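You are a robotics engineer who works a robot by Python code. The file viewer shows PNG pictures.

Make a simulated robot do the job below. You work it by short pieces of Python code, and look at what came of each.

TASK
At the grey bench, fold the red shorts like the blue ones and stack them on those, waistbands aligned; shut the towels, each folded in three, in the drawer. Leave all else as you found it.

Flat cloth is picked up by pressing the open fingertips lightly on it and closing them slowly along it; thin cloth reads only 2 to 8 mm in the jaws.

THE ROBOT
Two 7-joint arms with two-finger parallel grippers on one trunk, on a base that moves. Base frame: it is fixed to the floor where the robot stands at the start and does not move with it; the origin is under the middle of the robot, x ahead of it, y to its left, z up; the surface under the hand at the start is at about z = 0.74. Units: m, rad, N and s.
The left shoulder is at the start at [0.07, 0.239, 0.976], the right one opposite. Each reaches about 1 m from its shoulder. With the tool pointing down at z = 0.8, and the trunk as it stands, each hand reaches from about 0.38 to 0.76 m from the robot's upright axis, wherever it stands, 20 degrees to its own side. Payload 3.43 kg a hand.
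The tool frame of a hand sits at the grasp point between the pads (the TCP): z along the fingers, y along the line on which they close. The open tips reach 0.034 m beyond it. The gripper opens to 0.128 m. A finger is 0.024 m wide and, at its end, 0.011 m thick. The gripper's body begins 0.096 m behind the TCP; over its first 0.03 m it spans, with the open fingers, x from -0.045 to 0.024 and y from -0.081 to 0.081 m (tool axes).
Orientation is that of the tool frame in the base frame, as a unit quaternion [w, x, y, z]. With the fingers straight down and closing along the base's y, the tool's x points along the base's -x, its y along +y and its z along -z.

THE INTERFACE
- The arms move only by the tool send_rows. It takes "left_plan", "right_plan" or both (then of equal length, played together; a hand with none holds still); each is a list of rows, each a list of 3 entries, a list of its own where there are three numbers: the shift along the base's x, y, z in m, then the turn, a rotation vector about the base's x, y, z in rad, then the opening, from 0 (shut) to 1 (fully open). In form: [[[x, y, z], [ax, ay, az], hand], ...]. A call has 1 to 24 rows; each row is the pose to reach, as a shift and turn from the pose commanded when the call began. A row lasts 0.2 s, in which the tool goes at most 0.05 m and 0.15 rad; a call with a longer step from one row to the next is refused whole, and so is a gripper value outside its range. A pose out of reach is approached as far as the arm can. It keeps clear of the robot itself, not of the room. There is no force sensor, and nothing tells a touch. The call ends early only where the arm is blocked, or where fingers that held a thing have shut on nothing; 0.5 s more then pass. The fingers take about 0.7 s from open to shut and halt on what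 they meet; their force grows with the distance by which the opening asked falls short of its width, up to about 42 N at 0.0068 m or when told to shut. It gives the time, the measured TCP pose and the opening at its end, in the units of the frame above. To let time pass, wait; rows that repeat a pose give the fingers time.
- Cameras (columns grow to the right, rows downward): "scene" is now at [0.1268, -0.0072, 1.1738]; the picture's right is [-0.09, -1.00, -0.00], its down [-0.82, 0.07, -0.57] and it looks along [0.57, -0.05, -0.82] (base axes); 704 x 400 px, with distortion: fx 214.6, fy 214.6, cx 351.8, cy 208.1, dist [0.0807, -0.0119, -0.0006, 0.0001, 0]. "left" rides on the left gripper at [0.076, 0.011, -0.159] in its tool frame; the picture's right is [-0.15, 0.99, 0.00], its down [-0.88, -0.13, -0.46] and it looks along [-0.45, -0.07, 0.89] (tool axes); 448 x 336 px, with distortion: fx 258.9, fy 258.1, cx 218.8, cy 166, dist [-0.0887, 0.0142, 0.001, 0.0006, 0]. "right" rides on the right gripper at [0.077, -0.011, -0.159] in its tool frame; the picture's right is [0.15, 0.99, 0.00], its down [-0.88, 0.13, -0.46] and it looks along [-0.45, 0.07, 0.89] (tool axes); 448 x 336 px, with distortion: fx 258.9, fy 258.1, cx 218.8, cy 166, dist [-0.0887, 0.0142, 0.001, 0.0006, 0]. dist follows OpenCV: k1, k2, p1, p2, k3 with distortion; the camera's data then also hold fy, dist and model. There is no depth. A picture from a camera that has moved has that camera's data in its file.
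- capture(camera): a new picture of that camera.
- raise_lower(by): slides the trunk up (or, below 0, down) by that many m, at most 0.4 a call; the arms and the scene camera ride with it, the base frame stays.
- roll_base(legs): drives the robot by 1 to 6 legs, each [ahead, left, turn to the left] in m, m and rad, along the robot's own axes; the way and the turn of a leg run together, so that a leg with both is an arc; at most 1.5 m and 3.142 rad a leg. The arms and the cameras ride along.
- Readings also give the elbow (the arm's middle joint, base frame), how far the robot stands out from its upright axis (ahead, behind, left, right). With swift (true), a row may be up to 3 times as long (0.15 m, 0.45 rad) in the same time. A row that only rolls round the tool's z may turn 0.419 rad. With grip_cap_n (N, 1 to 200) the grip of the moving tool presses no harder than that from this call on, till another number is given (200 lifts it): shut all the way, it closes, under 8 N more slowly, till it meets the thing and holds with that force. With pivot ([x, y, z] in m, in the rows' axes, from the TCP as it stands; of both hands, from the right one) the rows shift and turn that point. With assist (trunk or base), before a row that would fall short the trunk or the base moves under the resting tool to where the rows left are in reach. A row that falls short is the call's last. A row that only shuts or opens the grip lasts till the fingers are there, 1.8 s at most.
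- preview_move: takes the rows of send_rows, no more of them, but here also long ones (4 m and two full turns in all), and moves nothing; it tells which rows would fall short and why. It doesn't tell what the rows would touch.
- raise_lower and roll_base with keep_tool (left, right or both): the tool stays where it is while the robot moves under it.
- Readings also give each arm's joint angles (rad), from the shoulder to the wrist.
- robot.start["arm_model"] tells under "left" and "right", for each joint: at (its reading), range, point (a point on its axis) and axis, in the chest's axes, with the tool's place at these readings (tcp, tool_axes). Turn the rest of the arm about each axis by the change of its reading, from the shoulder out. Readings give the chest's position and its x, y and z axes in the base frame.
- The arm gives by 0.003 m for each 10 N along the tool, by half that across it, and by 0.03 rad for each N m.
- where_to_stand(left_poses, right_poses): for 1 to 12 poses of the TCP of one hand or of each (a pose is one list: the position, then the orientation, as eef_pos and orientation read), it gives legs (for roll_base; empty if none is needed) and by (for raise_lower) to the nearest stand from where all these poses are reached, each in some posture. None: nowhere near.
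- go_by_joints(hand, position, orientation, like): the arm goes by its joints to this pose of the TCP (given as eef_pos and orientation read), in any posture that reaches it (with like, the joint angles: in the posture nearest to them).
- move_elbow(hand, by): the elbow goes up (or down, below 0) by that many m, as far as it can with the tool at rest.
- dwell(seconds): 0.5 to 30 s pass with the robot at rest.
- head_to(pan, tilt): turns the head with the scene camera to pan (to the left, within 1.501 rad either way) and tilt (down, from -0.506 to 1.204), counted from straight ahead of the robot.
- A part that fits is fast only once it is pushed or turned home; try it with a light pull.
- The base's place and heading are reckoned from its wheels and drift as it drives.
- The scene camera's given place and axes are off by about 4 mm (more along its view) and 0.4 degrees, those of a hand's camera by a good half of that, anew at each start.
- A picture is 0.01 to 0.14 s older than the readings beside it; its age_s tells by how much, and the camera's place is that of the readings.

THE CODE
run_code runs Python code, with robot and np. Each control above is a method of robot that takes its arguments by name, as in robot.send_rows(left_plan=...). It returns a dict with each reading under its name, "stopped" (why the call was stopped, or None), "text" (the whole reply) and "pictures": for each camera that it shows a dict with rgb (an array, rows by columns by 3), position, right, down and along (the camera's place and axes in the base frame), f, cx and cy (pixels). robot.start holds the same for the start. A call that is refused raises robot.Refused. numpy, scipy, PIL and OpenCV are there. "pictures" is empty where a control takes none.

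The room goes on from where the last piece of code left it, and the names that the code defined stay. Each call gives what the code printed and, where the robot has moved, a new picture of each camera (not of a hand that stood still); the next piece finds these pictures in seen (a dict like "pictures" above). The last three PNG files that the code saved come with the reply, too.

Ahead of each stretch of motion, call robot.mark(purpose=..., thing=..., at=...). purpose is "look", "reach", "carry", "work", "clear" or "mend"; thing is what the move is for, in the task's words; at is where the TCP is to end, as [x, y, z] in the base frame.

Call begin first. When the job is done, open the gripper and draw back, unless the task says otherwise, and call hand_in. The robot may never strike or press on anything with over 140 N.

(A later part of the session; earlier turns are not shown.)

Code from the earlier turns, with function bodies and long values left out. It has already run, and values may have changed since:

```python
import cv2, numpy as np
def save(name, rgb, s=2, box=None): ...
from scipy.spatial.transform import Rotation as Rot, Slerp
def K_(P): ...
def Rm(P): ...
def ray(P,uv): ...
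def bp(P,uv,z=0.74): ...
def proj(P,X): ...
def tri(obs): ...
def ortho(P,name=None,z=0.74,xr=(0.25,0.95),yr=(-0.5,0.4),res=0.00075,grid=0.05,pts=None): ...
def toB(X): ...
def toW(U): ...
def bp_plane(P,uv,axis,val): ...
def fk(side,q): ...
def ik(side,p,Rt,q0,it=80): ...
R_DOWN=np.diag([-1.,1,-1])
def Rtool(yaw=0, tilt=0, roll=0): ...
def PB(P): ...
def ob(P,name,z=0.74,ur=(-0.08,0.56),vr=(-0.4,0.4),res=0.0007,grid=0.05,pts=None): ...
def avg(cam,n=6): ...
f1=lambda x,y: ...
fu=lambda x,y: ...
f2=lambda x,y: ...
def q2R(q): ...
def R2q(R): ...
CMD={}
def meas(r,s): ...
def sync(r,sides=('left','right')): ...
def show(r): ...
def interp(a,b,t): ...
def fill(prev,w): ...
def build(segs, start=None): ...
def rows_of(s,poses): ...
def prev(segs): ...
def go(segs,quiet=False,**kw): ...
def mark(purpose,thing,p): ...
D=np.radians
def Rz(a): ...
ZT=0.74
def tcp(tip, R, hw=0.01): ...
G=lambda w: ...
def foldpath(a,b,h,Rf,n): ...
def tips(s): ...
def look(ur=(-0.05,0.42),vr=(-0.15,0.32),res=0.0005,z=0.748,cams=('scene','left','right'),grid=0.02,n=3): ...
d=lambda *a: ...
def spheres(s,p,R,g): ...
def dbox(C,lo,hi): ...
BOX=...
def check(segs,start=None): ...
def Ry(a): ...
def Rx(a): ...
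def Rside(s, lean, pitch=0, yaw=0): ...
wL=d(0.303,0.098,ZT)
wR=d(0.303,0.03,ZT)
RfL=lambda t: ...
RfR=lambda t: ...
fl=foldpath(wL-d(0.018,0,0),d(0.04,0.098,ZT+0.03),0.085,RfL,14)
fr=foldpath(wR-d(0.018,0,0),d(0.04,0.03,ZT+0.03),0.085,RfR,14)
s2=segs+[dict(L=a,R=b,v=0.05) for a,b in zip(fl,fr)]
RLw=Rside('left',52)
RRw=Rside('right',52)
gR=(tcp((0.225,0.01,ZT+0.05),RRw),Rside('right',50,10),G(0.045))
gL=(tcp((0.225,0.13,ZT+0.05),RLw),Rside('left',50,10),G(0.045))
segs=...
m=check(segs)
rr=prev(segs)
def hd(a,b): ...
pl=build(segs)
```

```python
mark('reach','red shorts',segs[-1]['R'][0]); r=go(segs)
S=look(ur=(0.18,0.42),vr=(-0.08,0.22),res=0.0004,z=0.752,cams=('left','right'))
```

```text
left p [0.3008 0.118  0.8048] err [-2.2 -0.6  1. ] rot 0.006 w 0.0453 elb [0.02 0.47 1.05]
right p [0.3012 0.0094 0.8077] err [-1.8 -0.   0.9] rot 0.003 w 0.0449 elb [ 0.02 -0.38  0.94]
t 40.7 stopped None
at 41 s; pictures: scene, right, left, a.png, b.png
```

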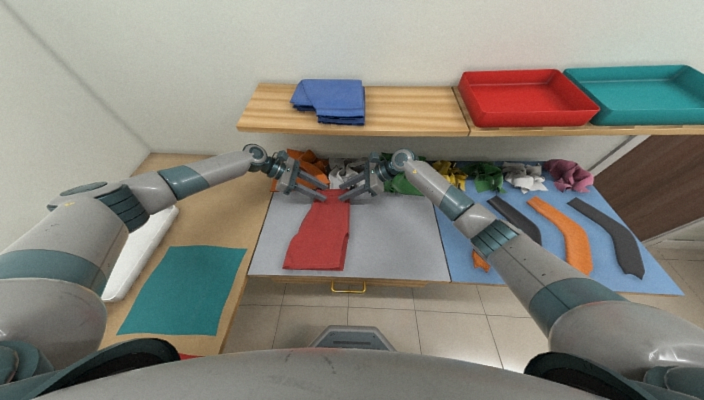

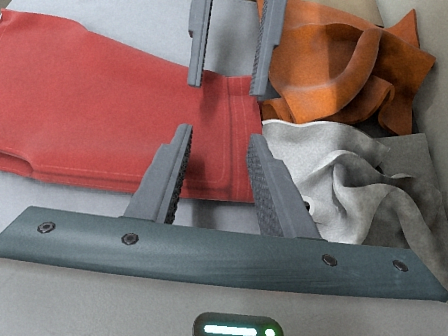

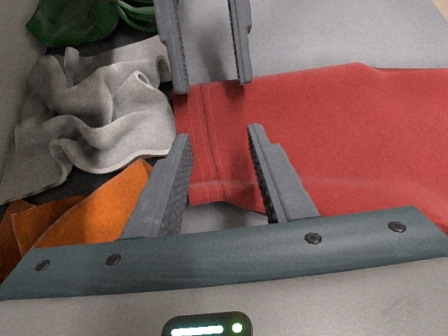

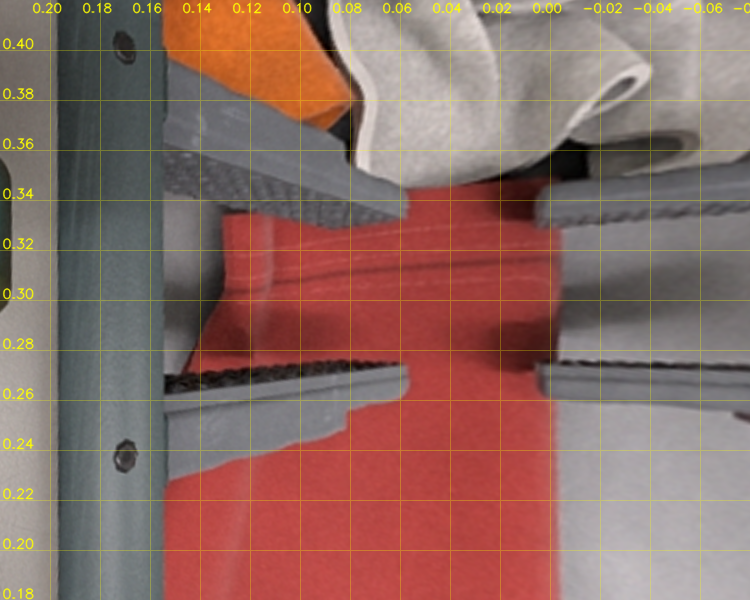

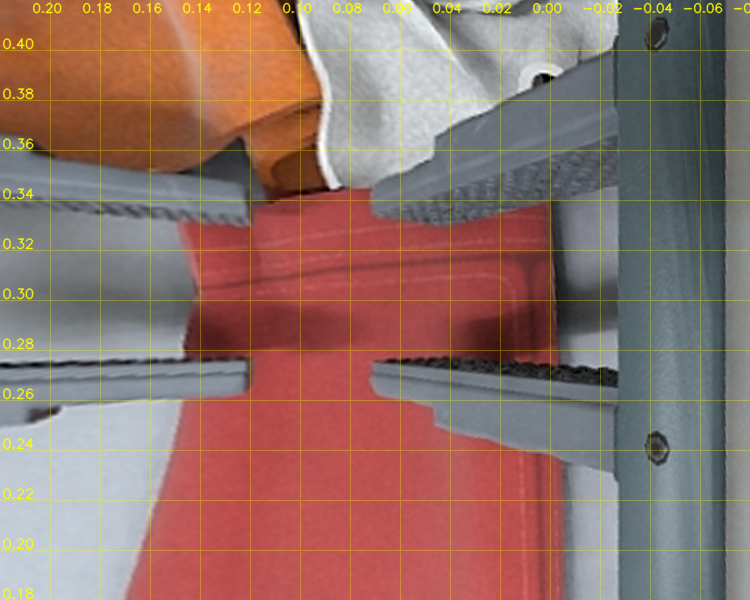

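```python
wL=d(0.303,0.096,ZT+0.003); wR=d(0.305,0.03,ZT+0.003)
mark('reach','red shorts',tcp(wR,RRw))
r=go([dict(L=(tcp(wL+d(0,0,0.01),RLw),),R=(tcp(wR+d(0,0,0.01),RRw),),n=2),dict(L=(tcp(wL,RLw),),R=(tcp(wR,RRw),),n=2)])
```

```text
left p [0.3016 0.116  0.7755] err [-1.4 -0.6  3.7] rot 0.006 w 0.0453 elb [0.02 0.46 1.04]
right p [0.3034 0.0086 0.7759] err [-1.6 -0.7  4.1] rot 0.006 w 0.0447 elb [ 0.02 -0.36  0.93]
t 41.9 stopped None
at 42 s; pictures: scene, right, left
```

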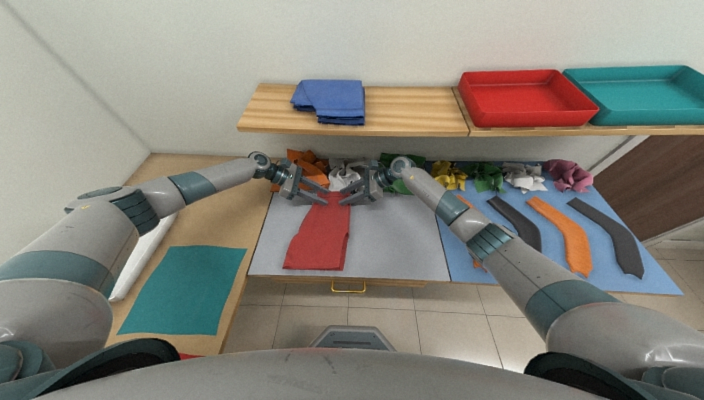

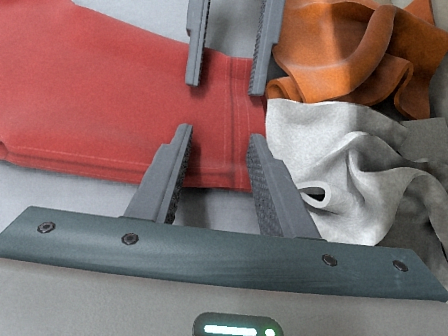

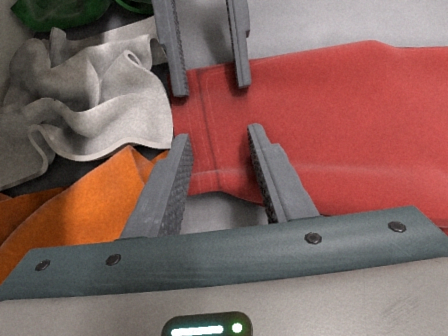

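```python
wL2=wL-d(0.016,0,0); wR2=wR-d(0.016,0,0)
r=go([dict(L=(tcp(wL2,RLw),None,G(0.01)),R=(tcp(wR2,RRw),None,G(0.01)),n=7),dict(L=(None,None,0),R=(None,None,0),n=1)])
save('a.png',robot.capture(camera='left')['pictures']['left']['rgb'],4,(120,20,330,220))
save('b.png',robot.capture(camera='right')['pictures']['right']['rgb'],4,(120,20,330,220))
```

```text
left p [0.2863 0.115  0.7755] err [-0.7 -1.6  3.7] rot 0.005 w 0.0037 elb [0.01 0.47 1.04]
right p [0.2887 0.0091 0.7761] err [-0.3 -0.2  4.3] rot 0.009 w 0.0024 elb [ 0.01 -0.37  0.93]
t 48.7 stopped None
at 49 s; pictures: scene, right, left, a.png, b.png
```

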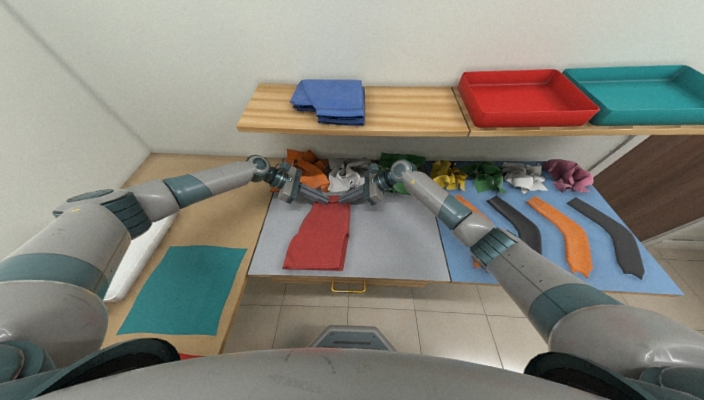

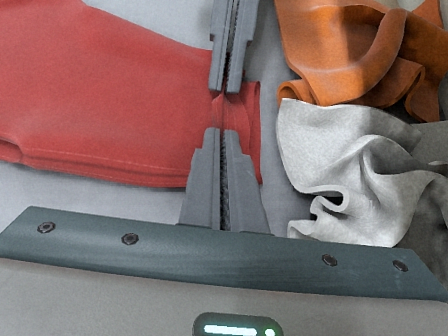

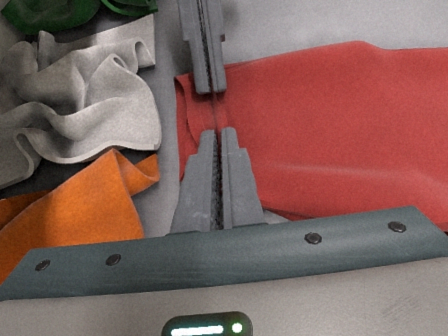

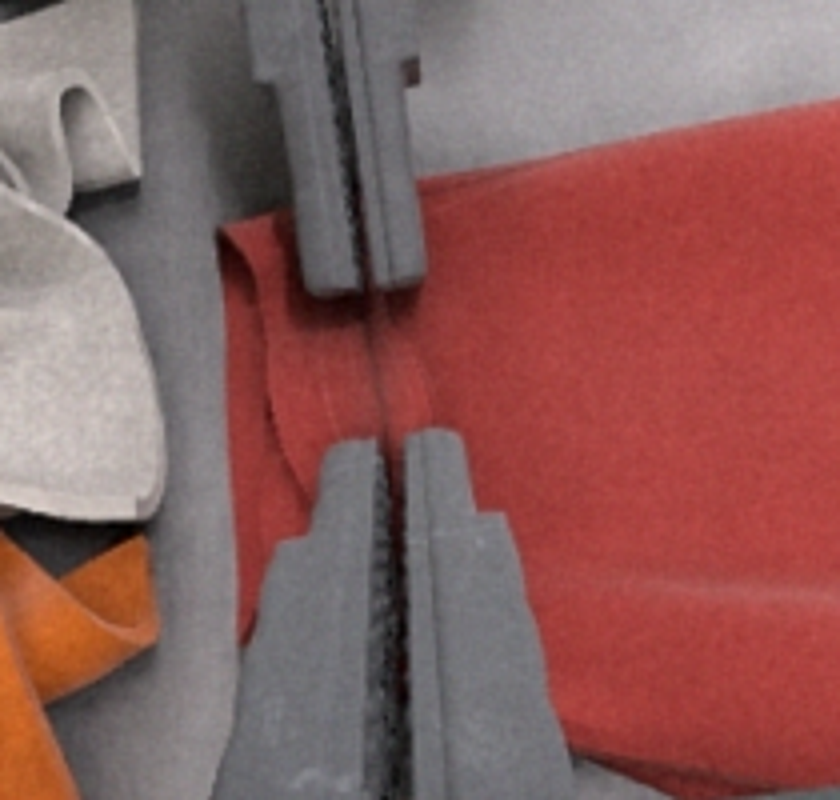

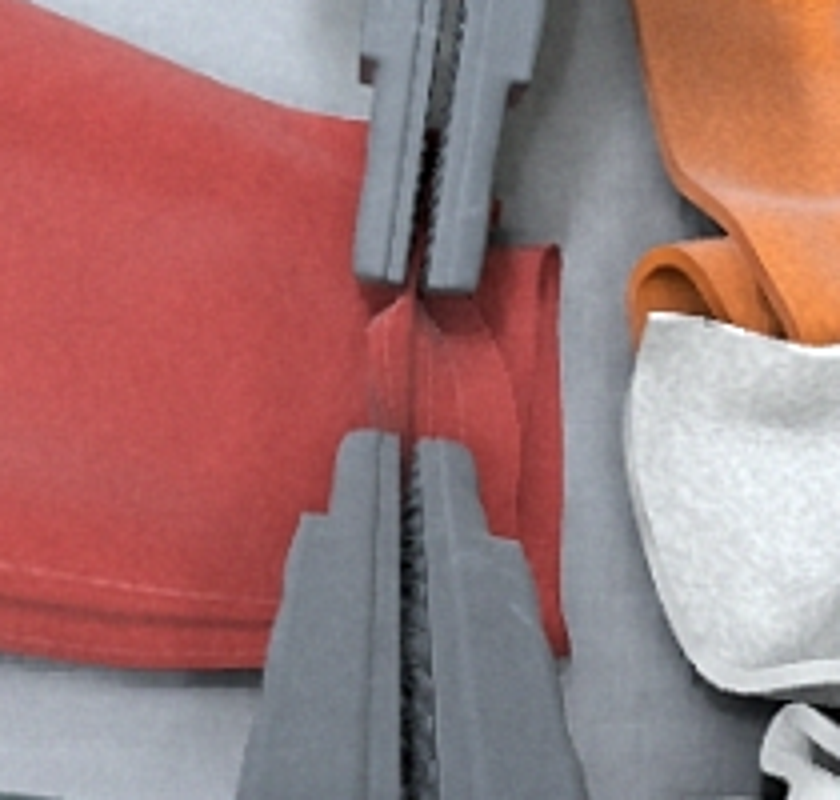

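```python
def fingpose(s,u_out,v,z_out,w,pitch,lean=52):
    # pose from the far finger's inner lower corner
    R=Rside(s,lean,pitch); y=R[:,1]*np.sign(R[0,1])
    return (tcp(d(u_out,v,z_out)-y*w/2,R),R,G(w))
V={'left':0.092,'right':0.03}
def both(u,z,w,pitch,**k): return dict(L=fingpose('left',u,V['left'],z,w,pitch),R=fingpose('right',u+0.002,V['right'],z,w,pitch),**k)
segs=[both(0.305,ZT+0.011,0.022,-2,n=2),both(0.331,ZT+0.011,0.05,-5,n=2),both(0.331,ZT-0.0005,0.05,-5.5,n=2)]
check(segs); mark('mend','red shorts',segs[-1]['R'][0]); r=go(segs)
def hands2(box=(120,20,330,220),s=4):
    for c,n in (('left','a.png'),('right','b.png')): save(n,avg(c,2)['rgb'],s,box)
hands2()
```

```text
{'r-shelf': (0.053, 3, 0), 'r-bench': (0.027, 5, 20), 'l-shelf': (0.053, 3, 0), 'l-bench': (0.027, 5, 17)}
left p [0.3069 0.1118 0.7765] err [-2.  -0.8  5.9] rot 0.008 w 0.0495 elb [0.04 0.45 1.04]
right p [0.3093 0.0085 0.7766] err [-1.5 -0.9  6. ] rot 0.011 w 0.0499 elb [ 0.03 -0.35  0.94]
t 50.3 stopped None
at 50 s; pictures: scene, right, left, a.png, b.png
```

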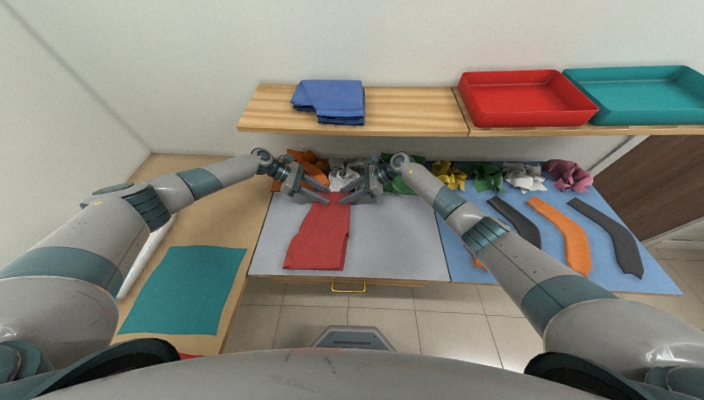

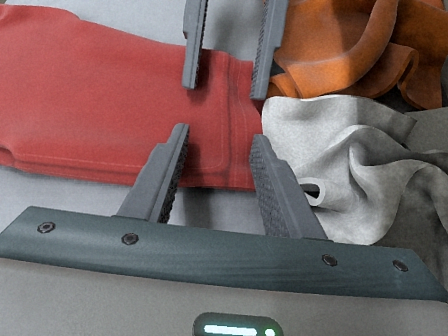

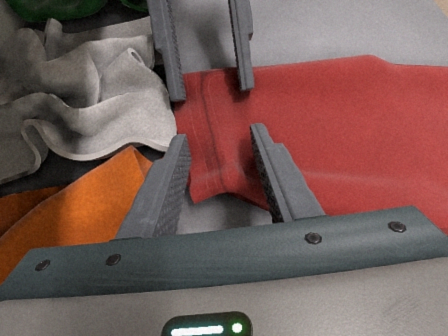

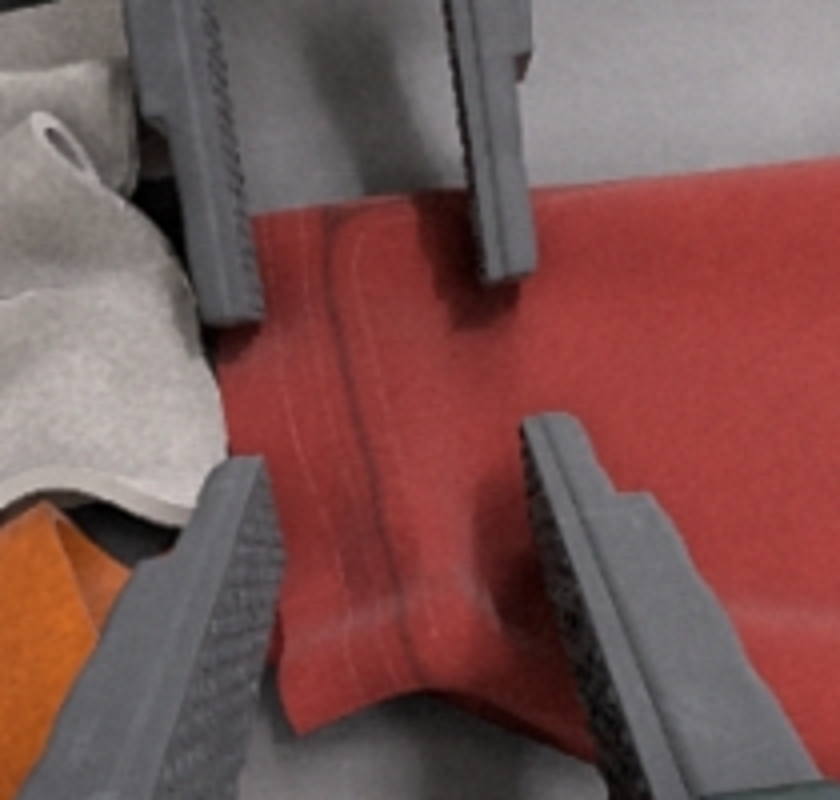

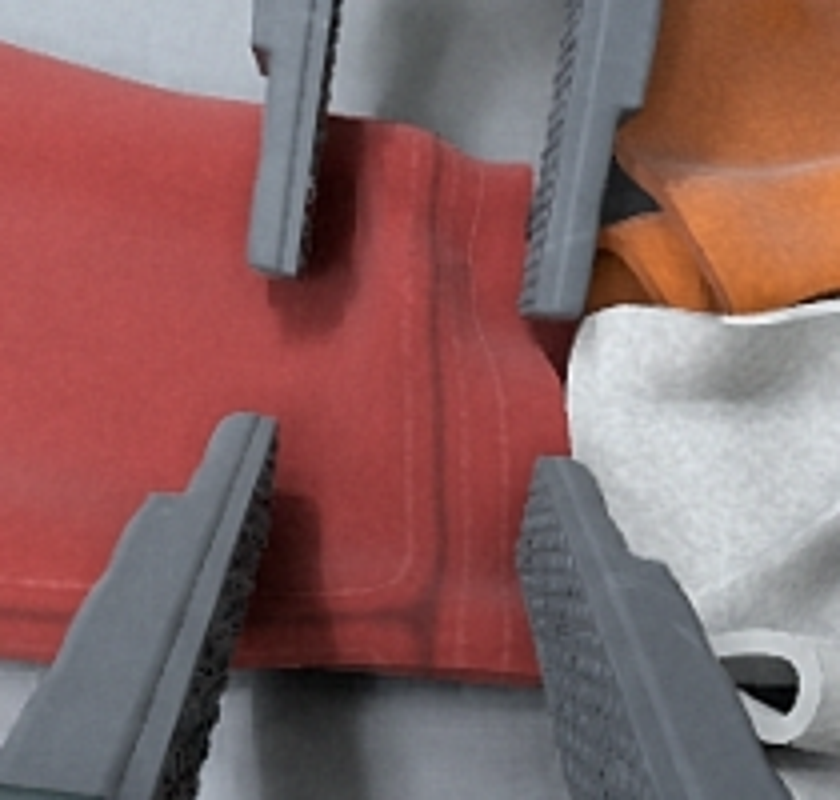

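```python
V={'left':0.10,'right':0.02}
def both(u,z,w,pitch,du=0.007,**k): return dict(L=fingpose('left',u,V['left'],z,w,pitch),R=fingpose('right',u+du,V['right'],z,w,pitch),**k)
segs=[both(0.331,ZT+0.009,0.05,-5,du=0.002,n=1),both(0.346,ZT+0.008,0.056,-5,n=2),both(0.346,ZT-0.001,0.056,-5,n=2)]
check(segs); mark('mend','red shorts',segs[-1]['R'][0]); r=go(segs); hands2()
```

```text
{'r-shelf': (0.055, 0, 0), 'r-bench': (0.026, 4, 20), 'l-shelf': (0.055, 0, 0), 'l-bench': (0.026, 4, 17)}
left p [0.3193 0.1197 0.7743] err [-1.3 -0.9  4.2] rot 0.005 w 0.0561 elb [0.04 0.44 1.03]
right p [ 0.3266 -0.0014  0.7738] err [-1.  -0.8  3.7] rot 0.005 w 0.0561 elb [ 0.04 -0.35  0.95]
t 51.7 stopped None
at 52 s; pictures: scene, right, left, a.png, b.png
```

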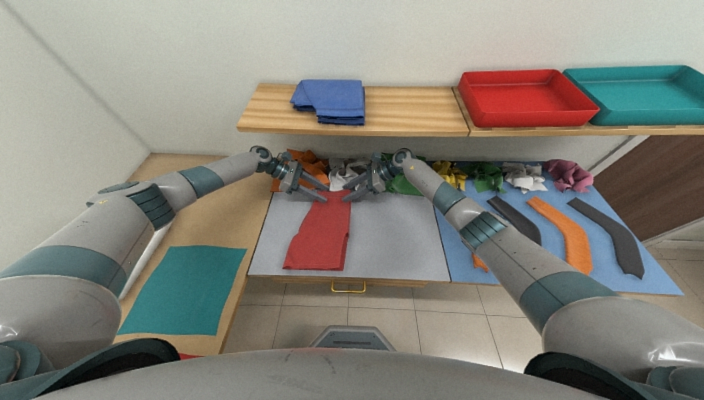

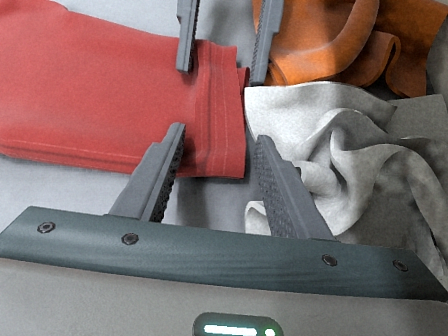

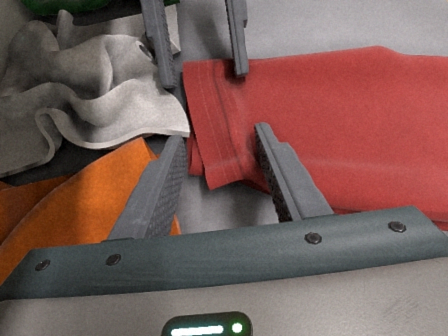

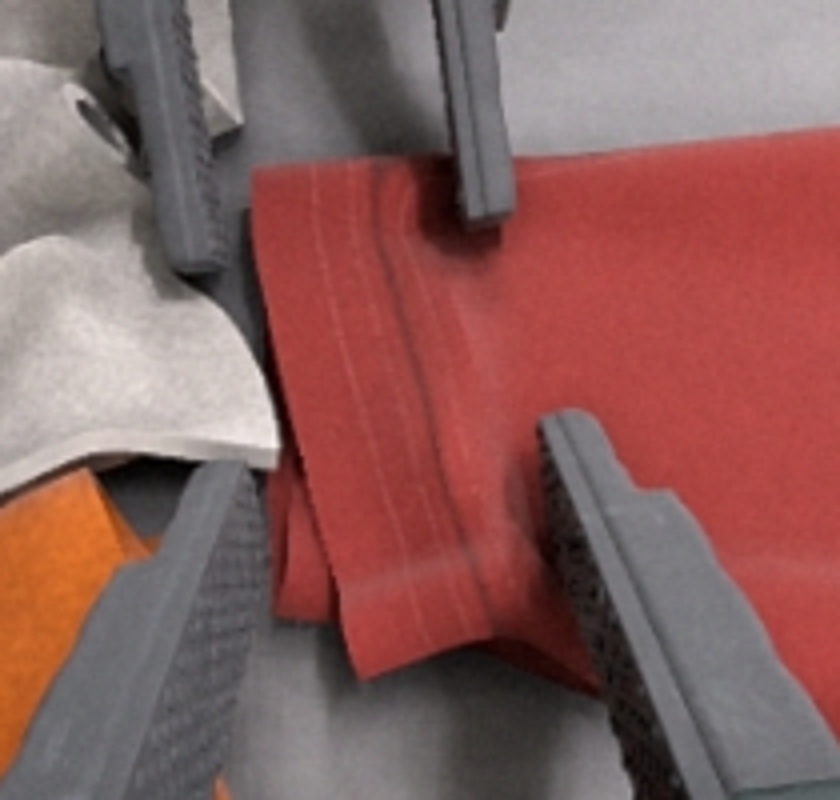

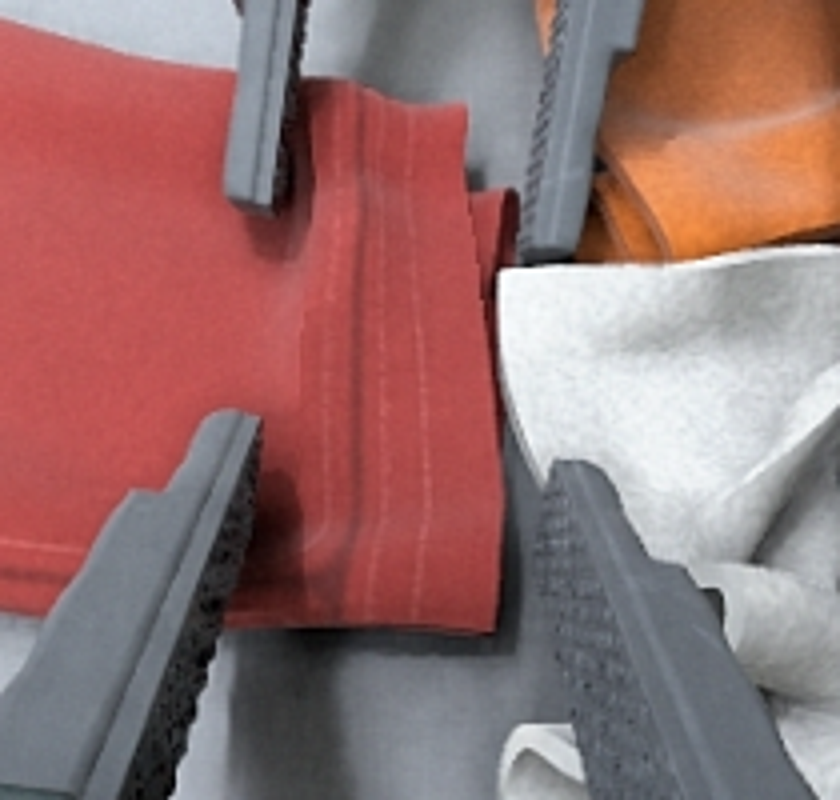

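```python
segs=[both(0.330,ZT-0.0005,0.040,-5,n=3),both(0.302,ZT-0.0005,0.012,-8,n=5),dict(L=(None,None,0),R=(None,None,0),n=1)]
check(segs); mark('reach','red shorts',segs[1]['R'][0]); r=go(segs); hands2()
```

```text
{'r-bench': (0.026, 7, 20), 'l-bench': (0.026, 7, 17)}
STOPPED time_s: 54.9
left_eef_pos: [0.6611, 0.0236, 0.774]
left_orientation: [-0.379, -0.597, 0.666, -0.237]
left_width: 0.0128
left_joint angles: [0.995, 0.644, -1.375, 1.19, 2.196, -1.021, 1.751]
left_elbow: [0.455, 0.396, 1.034]
right_eef_pos: [0.6479, -0.096, 0.7746]
right_orientation: [-0.331, 0.707, 0.548, 0.301]
right_width: 0.011
right_joint angles: [0.777, 0.286, -0.864, 1.162, -1.552, 1.187, -1.087]
right_elbow: [0.312, -0.399, 0.942]
left joints allow a turn about the tool's z of: [4.887, -1.571]
right joints allow a turn about the tool's z of: [4.014, -1.745]
trunk travel left (down, up): [-0.706, 0.234]
robot x, y, heading: [-0.0001, -0.0002, -0.176]
stands out: [0.73, 0.3, 0.55, 0.42]
chest position: [0.0052, -0.0001, 1.2248]
chest axes: [[0.9839, -0.1788, -0.0042], [0.1788, 0.9839, -0.0006], [0.0042, -0.0002, 1.0]]
head pan, tilt: [0.031, 0.949]
stopped in row 8 (left hand): the held thing left the tool; the commanded pose is now the measured one
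left p [0.2994 0.1193 0.774 ] err [-0.7 -1.4  5.1] rot 0.013 w 0.0128 elb [0.03 0.45 1.03]
right p [ 0.3076 -0.0008  0.7746] err [ 0.5 -0.1  5.7] rot 0.014 w 0.011 elb [ 0.03 -0.36  0.94]
t 54.9 stopped stopped in row 8 (left hand): the held thing left the tool; the commanded pose is now the measured one
at 55 s; pictures: scene, right, left, a.png, b.png
```

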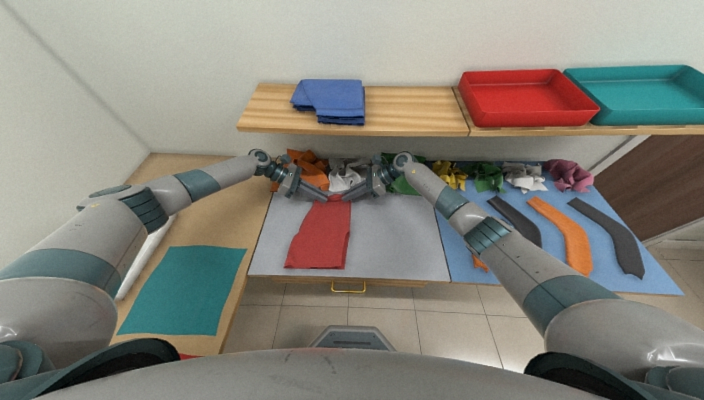

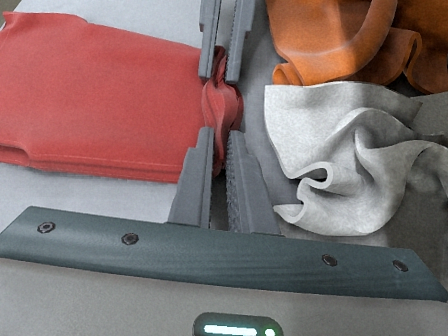

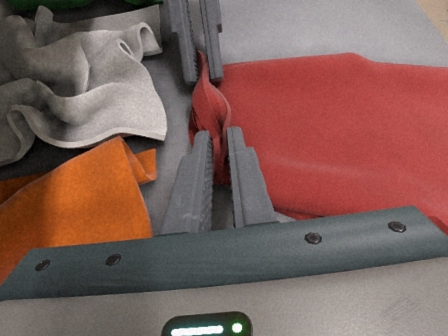

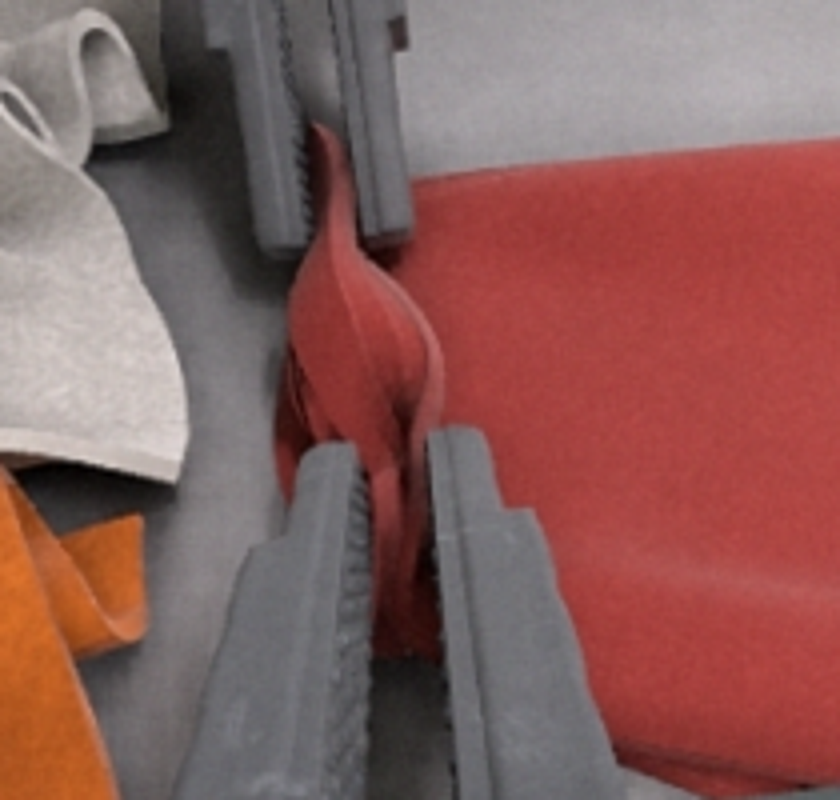

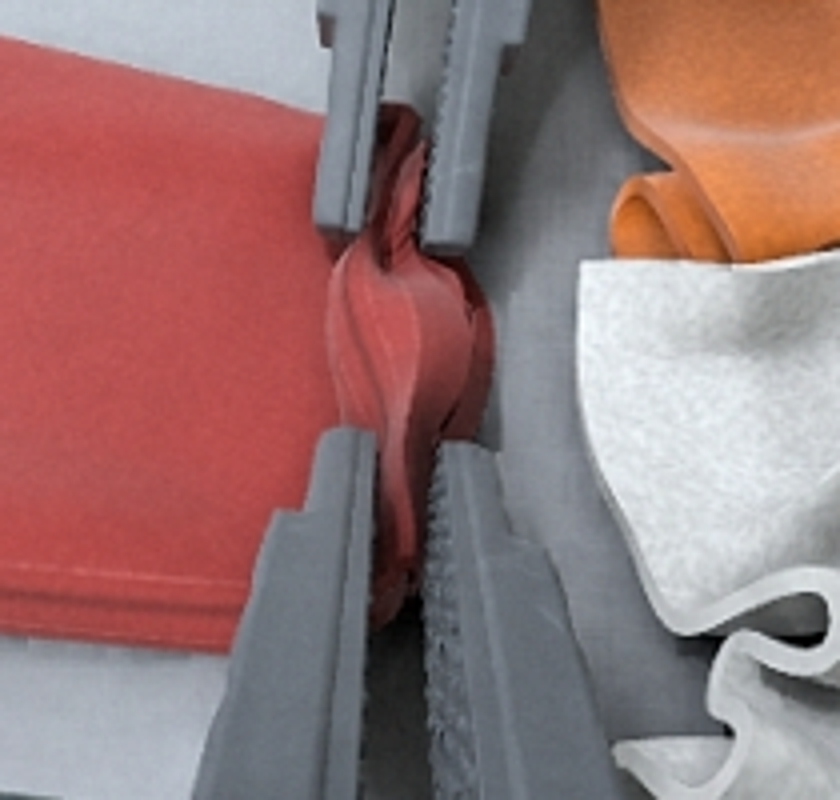

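```python
r=go([dict(L=(None,None,0),R=(None,None,0),n=1)])
S=look(cams=('scene',))
hL=CMD['left'][0]+0.034*CMD['left'][1][:,2]; print(hL)
aL=d(0.299,0.099,ZT+0.004); aR=d(0.306,0.02,ZT+0.004)
RfL=lambda t:Rside('left',np.interp(t,[0,1],[52,44]),np.interp(t,[0,0.3,1],[-8,12,35]))
RfR=lambda t:Rside('right',np.interp(t,[0,1],[52,44]),np.interp(t,[0,0.3,1],[-8,12,35]))
fl=foldpath(aL,d(0.04,0.099,ZT+0.028),0.085,RfL,16); fr=foldpath(aR,d(0.034,0.02,ZT+0.028),0.085,RfR,16)
s2=[dict(L=a,R=b,v=0.05) for a,b in zip(fl,fr)]
check(s2); prev(s2)
```

```text
left p [0.2998 0.1191 0.7748] err [ 0.4 -0.1  0.8] rot 0.004 w 0.0079 elb [0.03 0.45 1.03]
right p [ 0.3073 -0.0006  0.7748] err [-0.2  0.2  0.2] rot 0.000 w 0.0064 elb [ 0.03 -0.36  0.94]
t 55.4 stopped None
[0.2966 0.0922 0.7536]
{'r-shelf': (0.021, 2, 0), 'r-bench': (0.047, 15, 17), 'l-shelf': (0.024, 2, 0), 'l-bench': (0.047, 15, 20)}
16 rows: every row is in reach
at 55 s; pictures: scene, right, left, a.png
```

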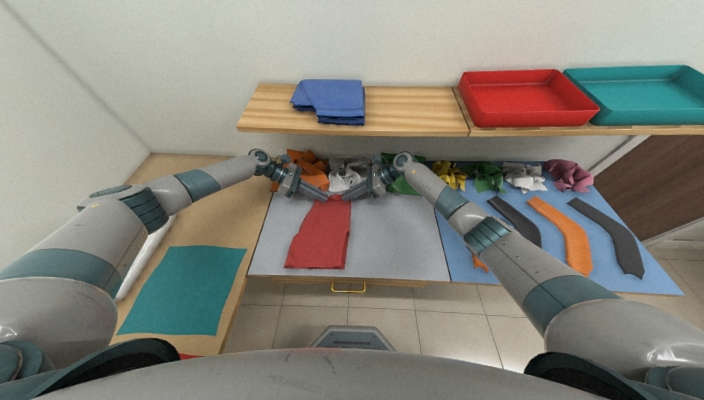

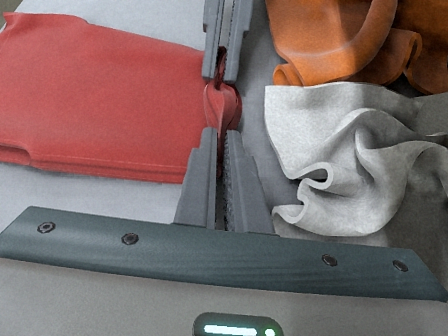

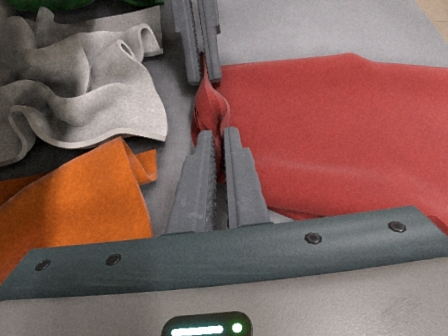

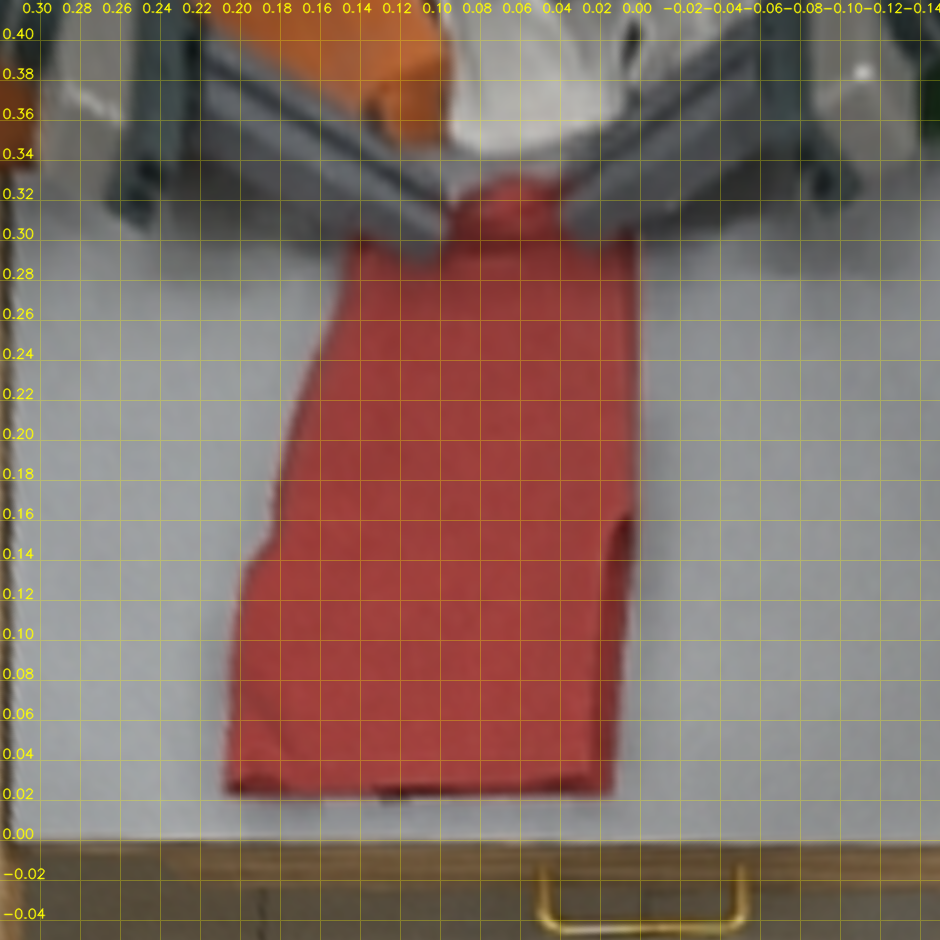

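```python
mark('work','red shorts',fr[-1][0]); r=go(s2)
S=look(ur=(-0.08,0.26),vr=(-0.1,0.28),res=0.0004,z=0.755)
```

```text
left p [0.0219 0.1153 0.793 ] err [-0.1 -0.1 -0.7] rot 0.005 w 0.007 elb [-0.21  0.58  1.  ]
right p [0.0165 0.0042 0.7929] err [ 0.5  0.6 -0.8] rot 0.004 w 0.0062 elb [-0.23 -0.45  0.84]
t 59.2 stopped None
at 59 s; pictures: scene, right, left, a.png, b.png, c.png
```

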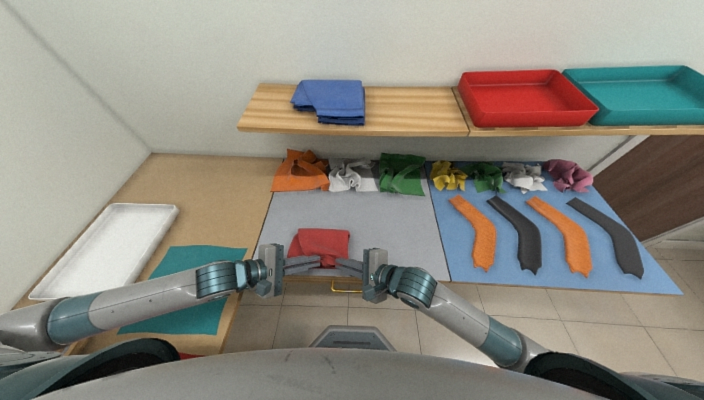

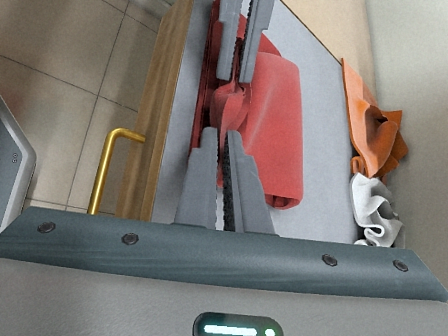

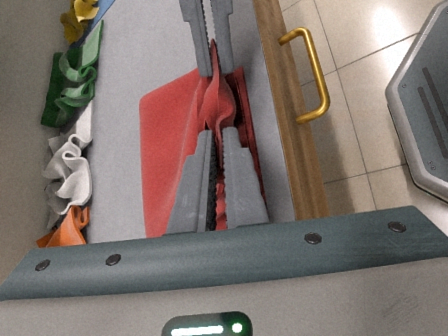

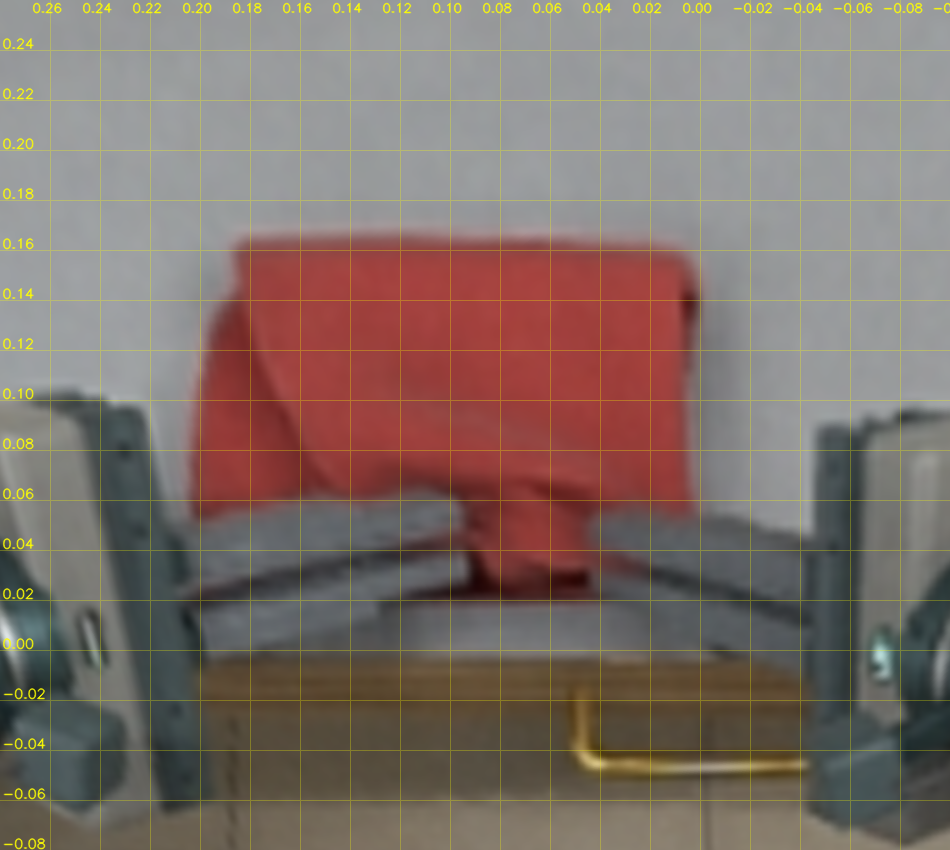

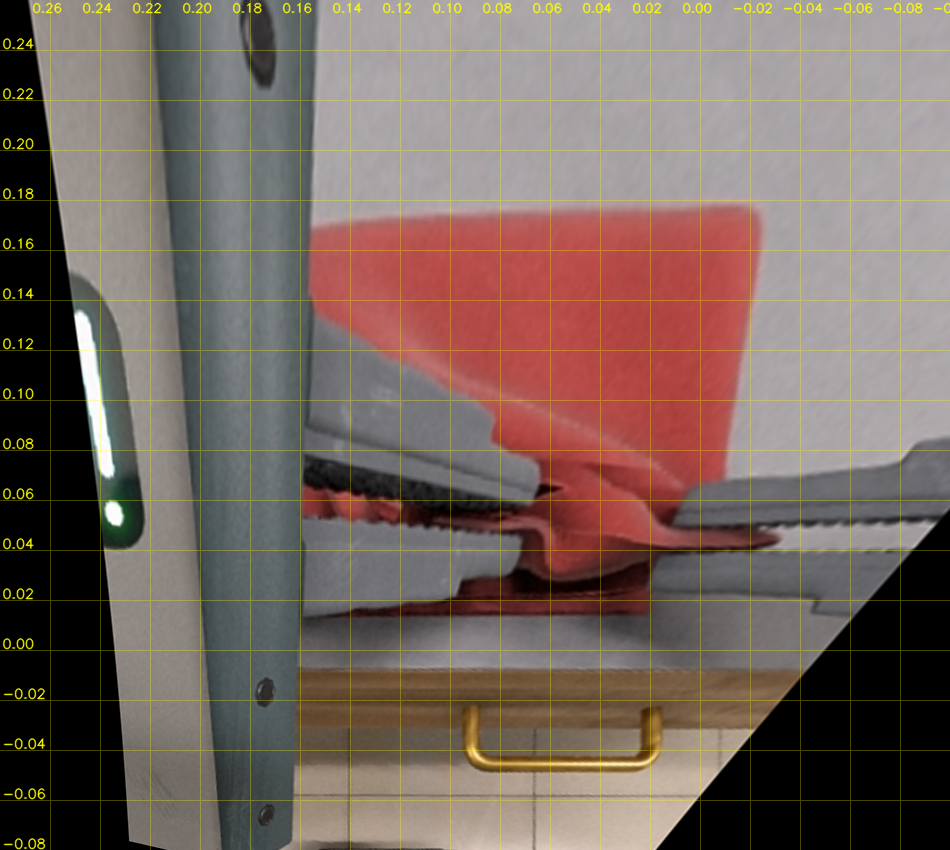

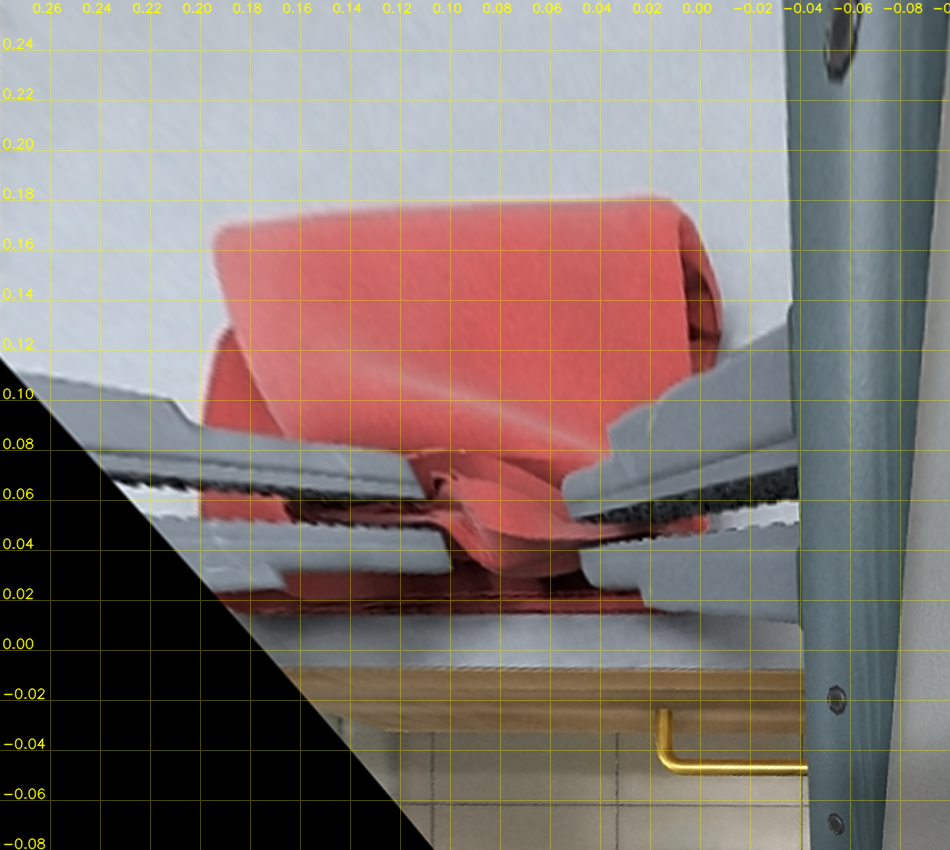

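```python
pL,RL_,_=CMD['left']; pR,RR_,_=CMD['right']
segs=[dict(L=(pL+d(-0.014,0,-0.004),None,G(0.034)),R=(pR+d(-0.014,0,-0.004),None,G(0.034)),n=3),
      dict(L=(pL+d(-0.035,0,-0.012),None,G(0.034)),R=(pR+d(-0.035,0,-0.012),None,G(0.034)),n=2),
      dict(L=(pL+d(-0.075,0.005,-0.014),None,G(0.034)),R=(pR+d(-0.075,-0.005,-0.014),None,G(0.034)),n=3),
      dict(L=(pL+d(-0.07,0.03,0.04),None,G(0.03)),R=(pR+d(-0.07,-0.03,0.04),None,G(0.03)),n=2)]
m=check(segs); rr=prev(segs)
if 'every row' in rr['text'] and m>0:
    mark('clear','red shorts',segs[-1]['R'][0]); r=go(segs)
    S=look(ur=(-0.08,0.26),vr=(-0.1,0.28),res=0.0004,z=0.755)
```

```text
{'r-bench': (0.041, 1, 17), 'l-bench': (0.038, 2, 20)}
10 rows: left hand would fall short: row 10 (row 10: joint 4 at its end (1 is at the shoulder); short by 0.021 m and 0.0 rad; the last pose is in reach with the trunk moved by 0.05 m; with assist the robot looks for a place from which the rows are in reach)
right hand would fall short: row 10 (row 10: joint 4 at its end (1 is at the shoulder); short by 0.025 m and 0.0 rad; the last pose is in reach with the trunk moved by 0.05 m; with assist the robot looks for a place from which the rows are in reach)
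at 59 s; pictures: scene
```

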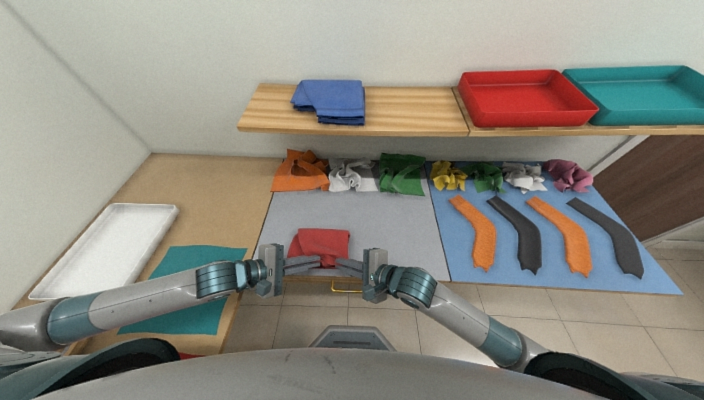

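```python
Ra_,Rb_=Rside('left',46,15),Rside('right',46,15)
segs[-1]=dict(L=(tcp((-0.03,0.125,ZT+0.065),Ra_),Ra_,G(0.03)),R=(tcp((-0.03,0.005,ZT+0.065),Rb_),Rb_,G(0.03)),n=3)
m=check(segs); rr=prev(segs)
if 'every row' in rr['text'] and m>0:
    mark('clear','red shorts',segs[-1]['R'][0]); r=go(segs)
    S=look(ur=(-0.08,0.26),vr=(-0.1,0.28),res=0.0004,z=0.755)
```

```text
{'r-bench': (0.041, 1, 17), 'l-bench': (0.038, 2, 20)}
11 rows: every row is in reach
left p [-0.0381  0.1432  0.834 ] err [-0.2  0.7 -0.8] rot 0.005 w 0.031 elb [-0.22  0.61  1.06]
right p [-0.039  -0.012   0.8341] err [-1.1  0.5 -0.7] rot 0.007 w 0.031 elb [-0.29 -0.38  0.81]
t 62.3 stopped None
at 62 s; pictures: scene, right, left, a.png, b.png, c.png
```

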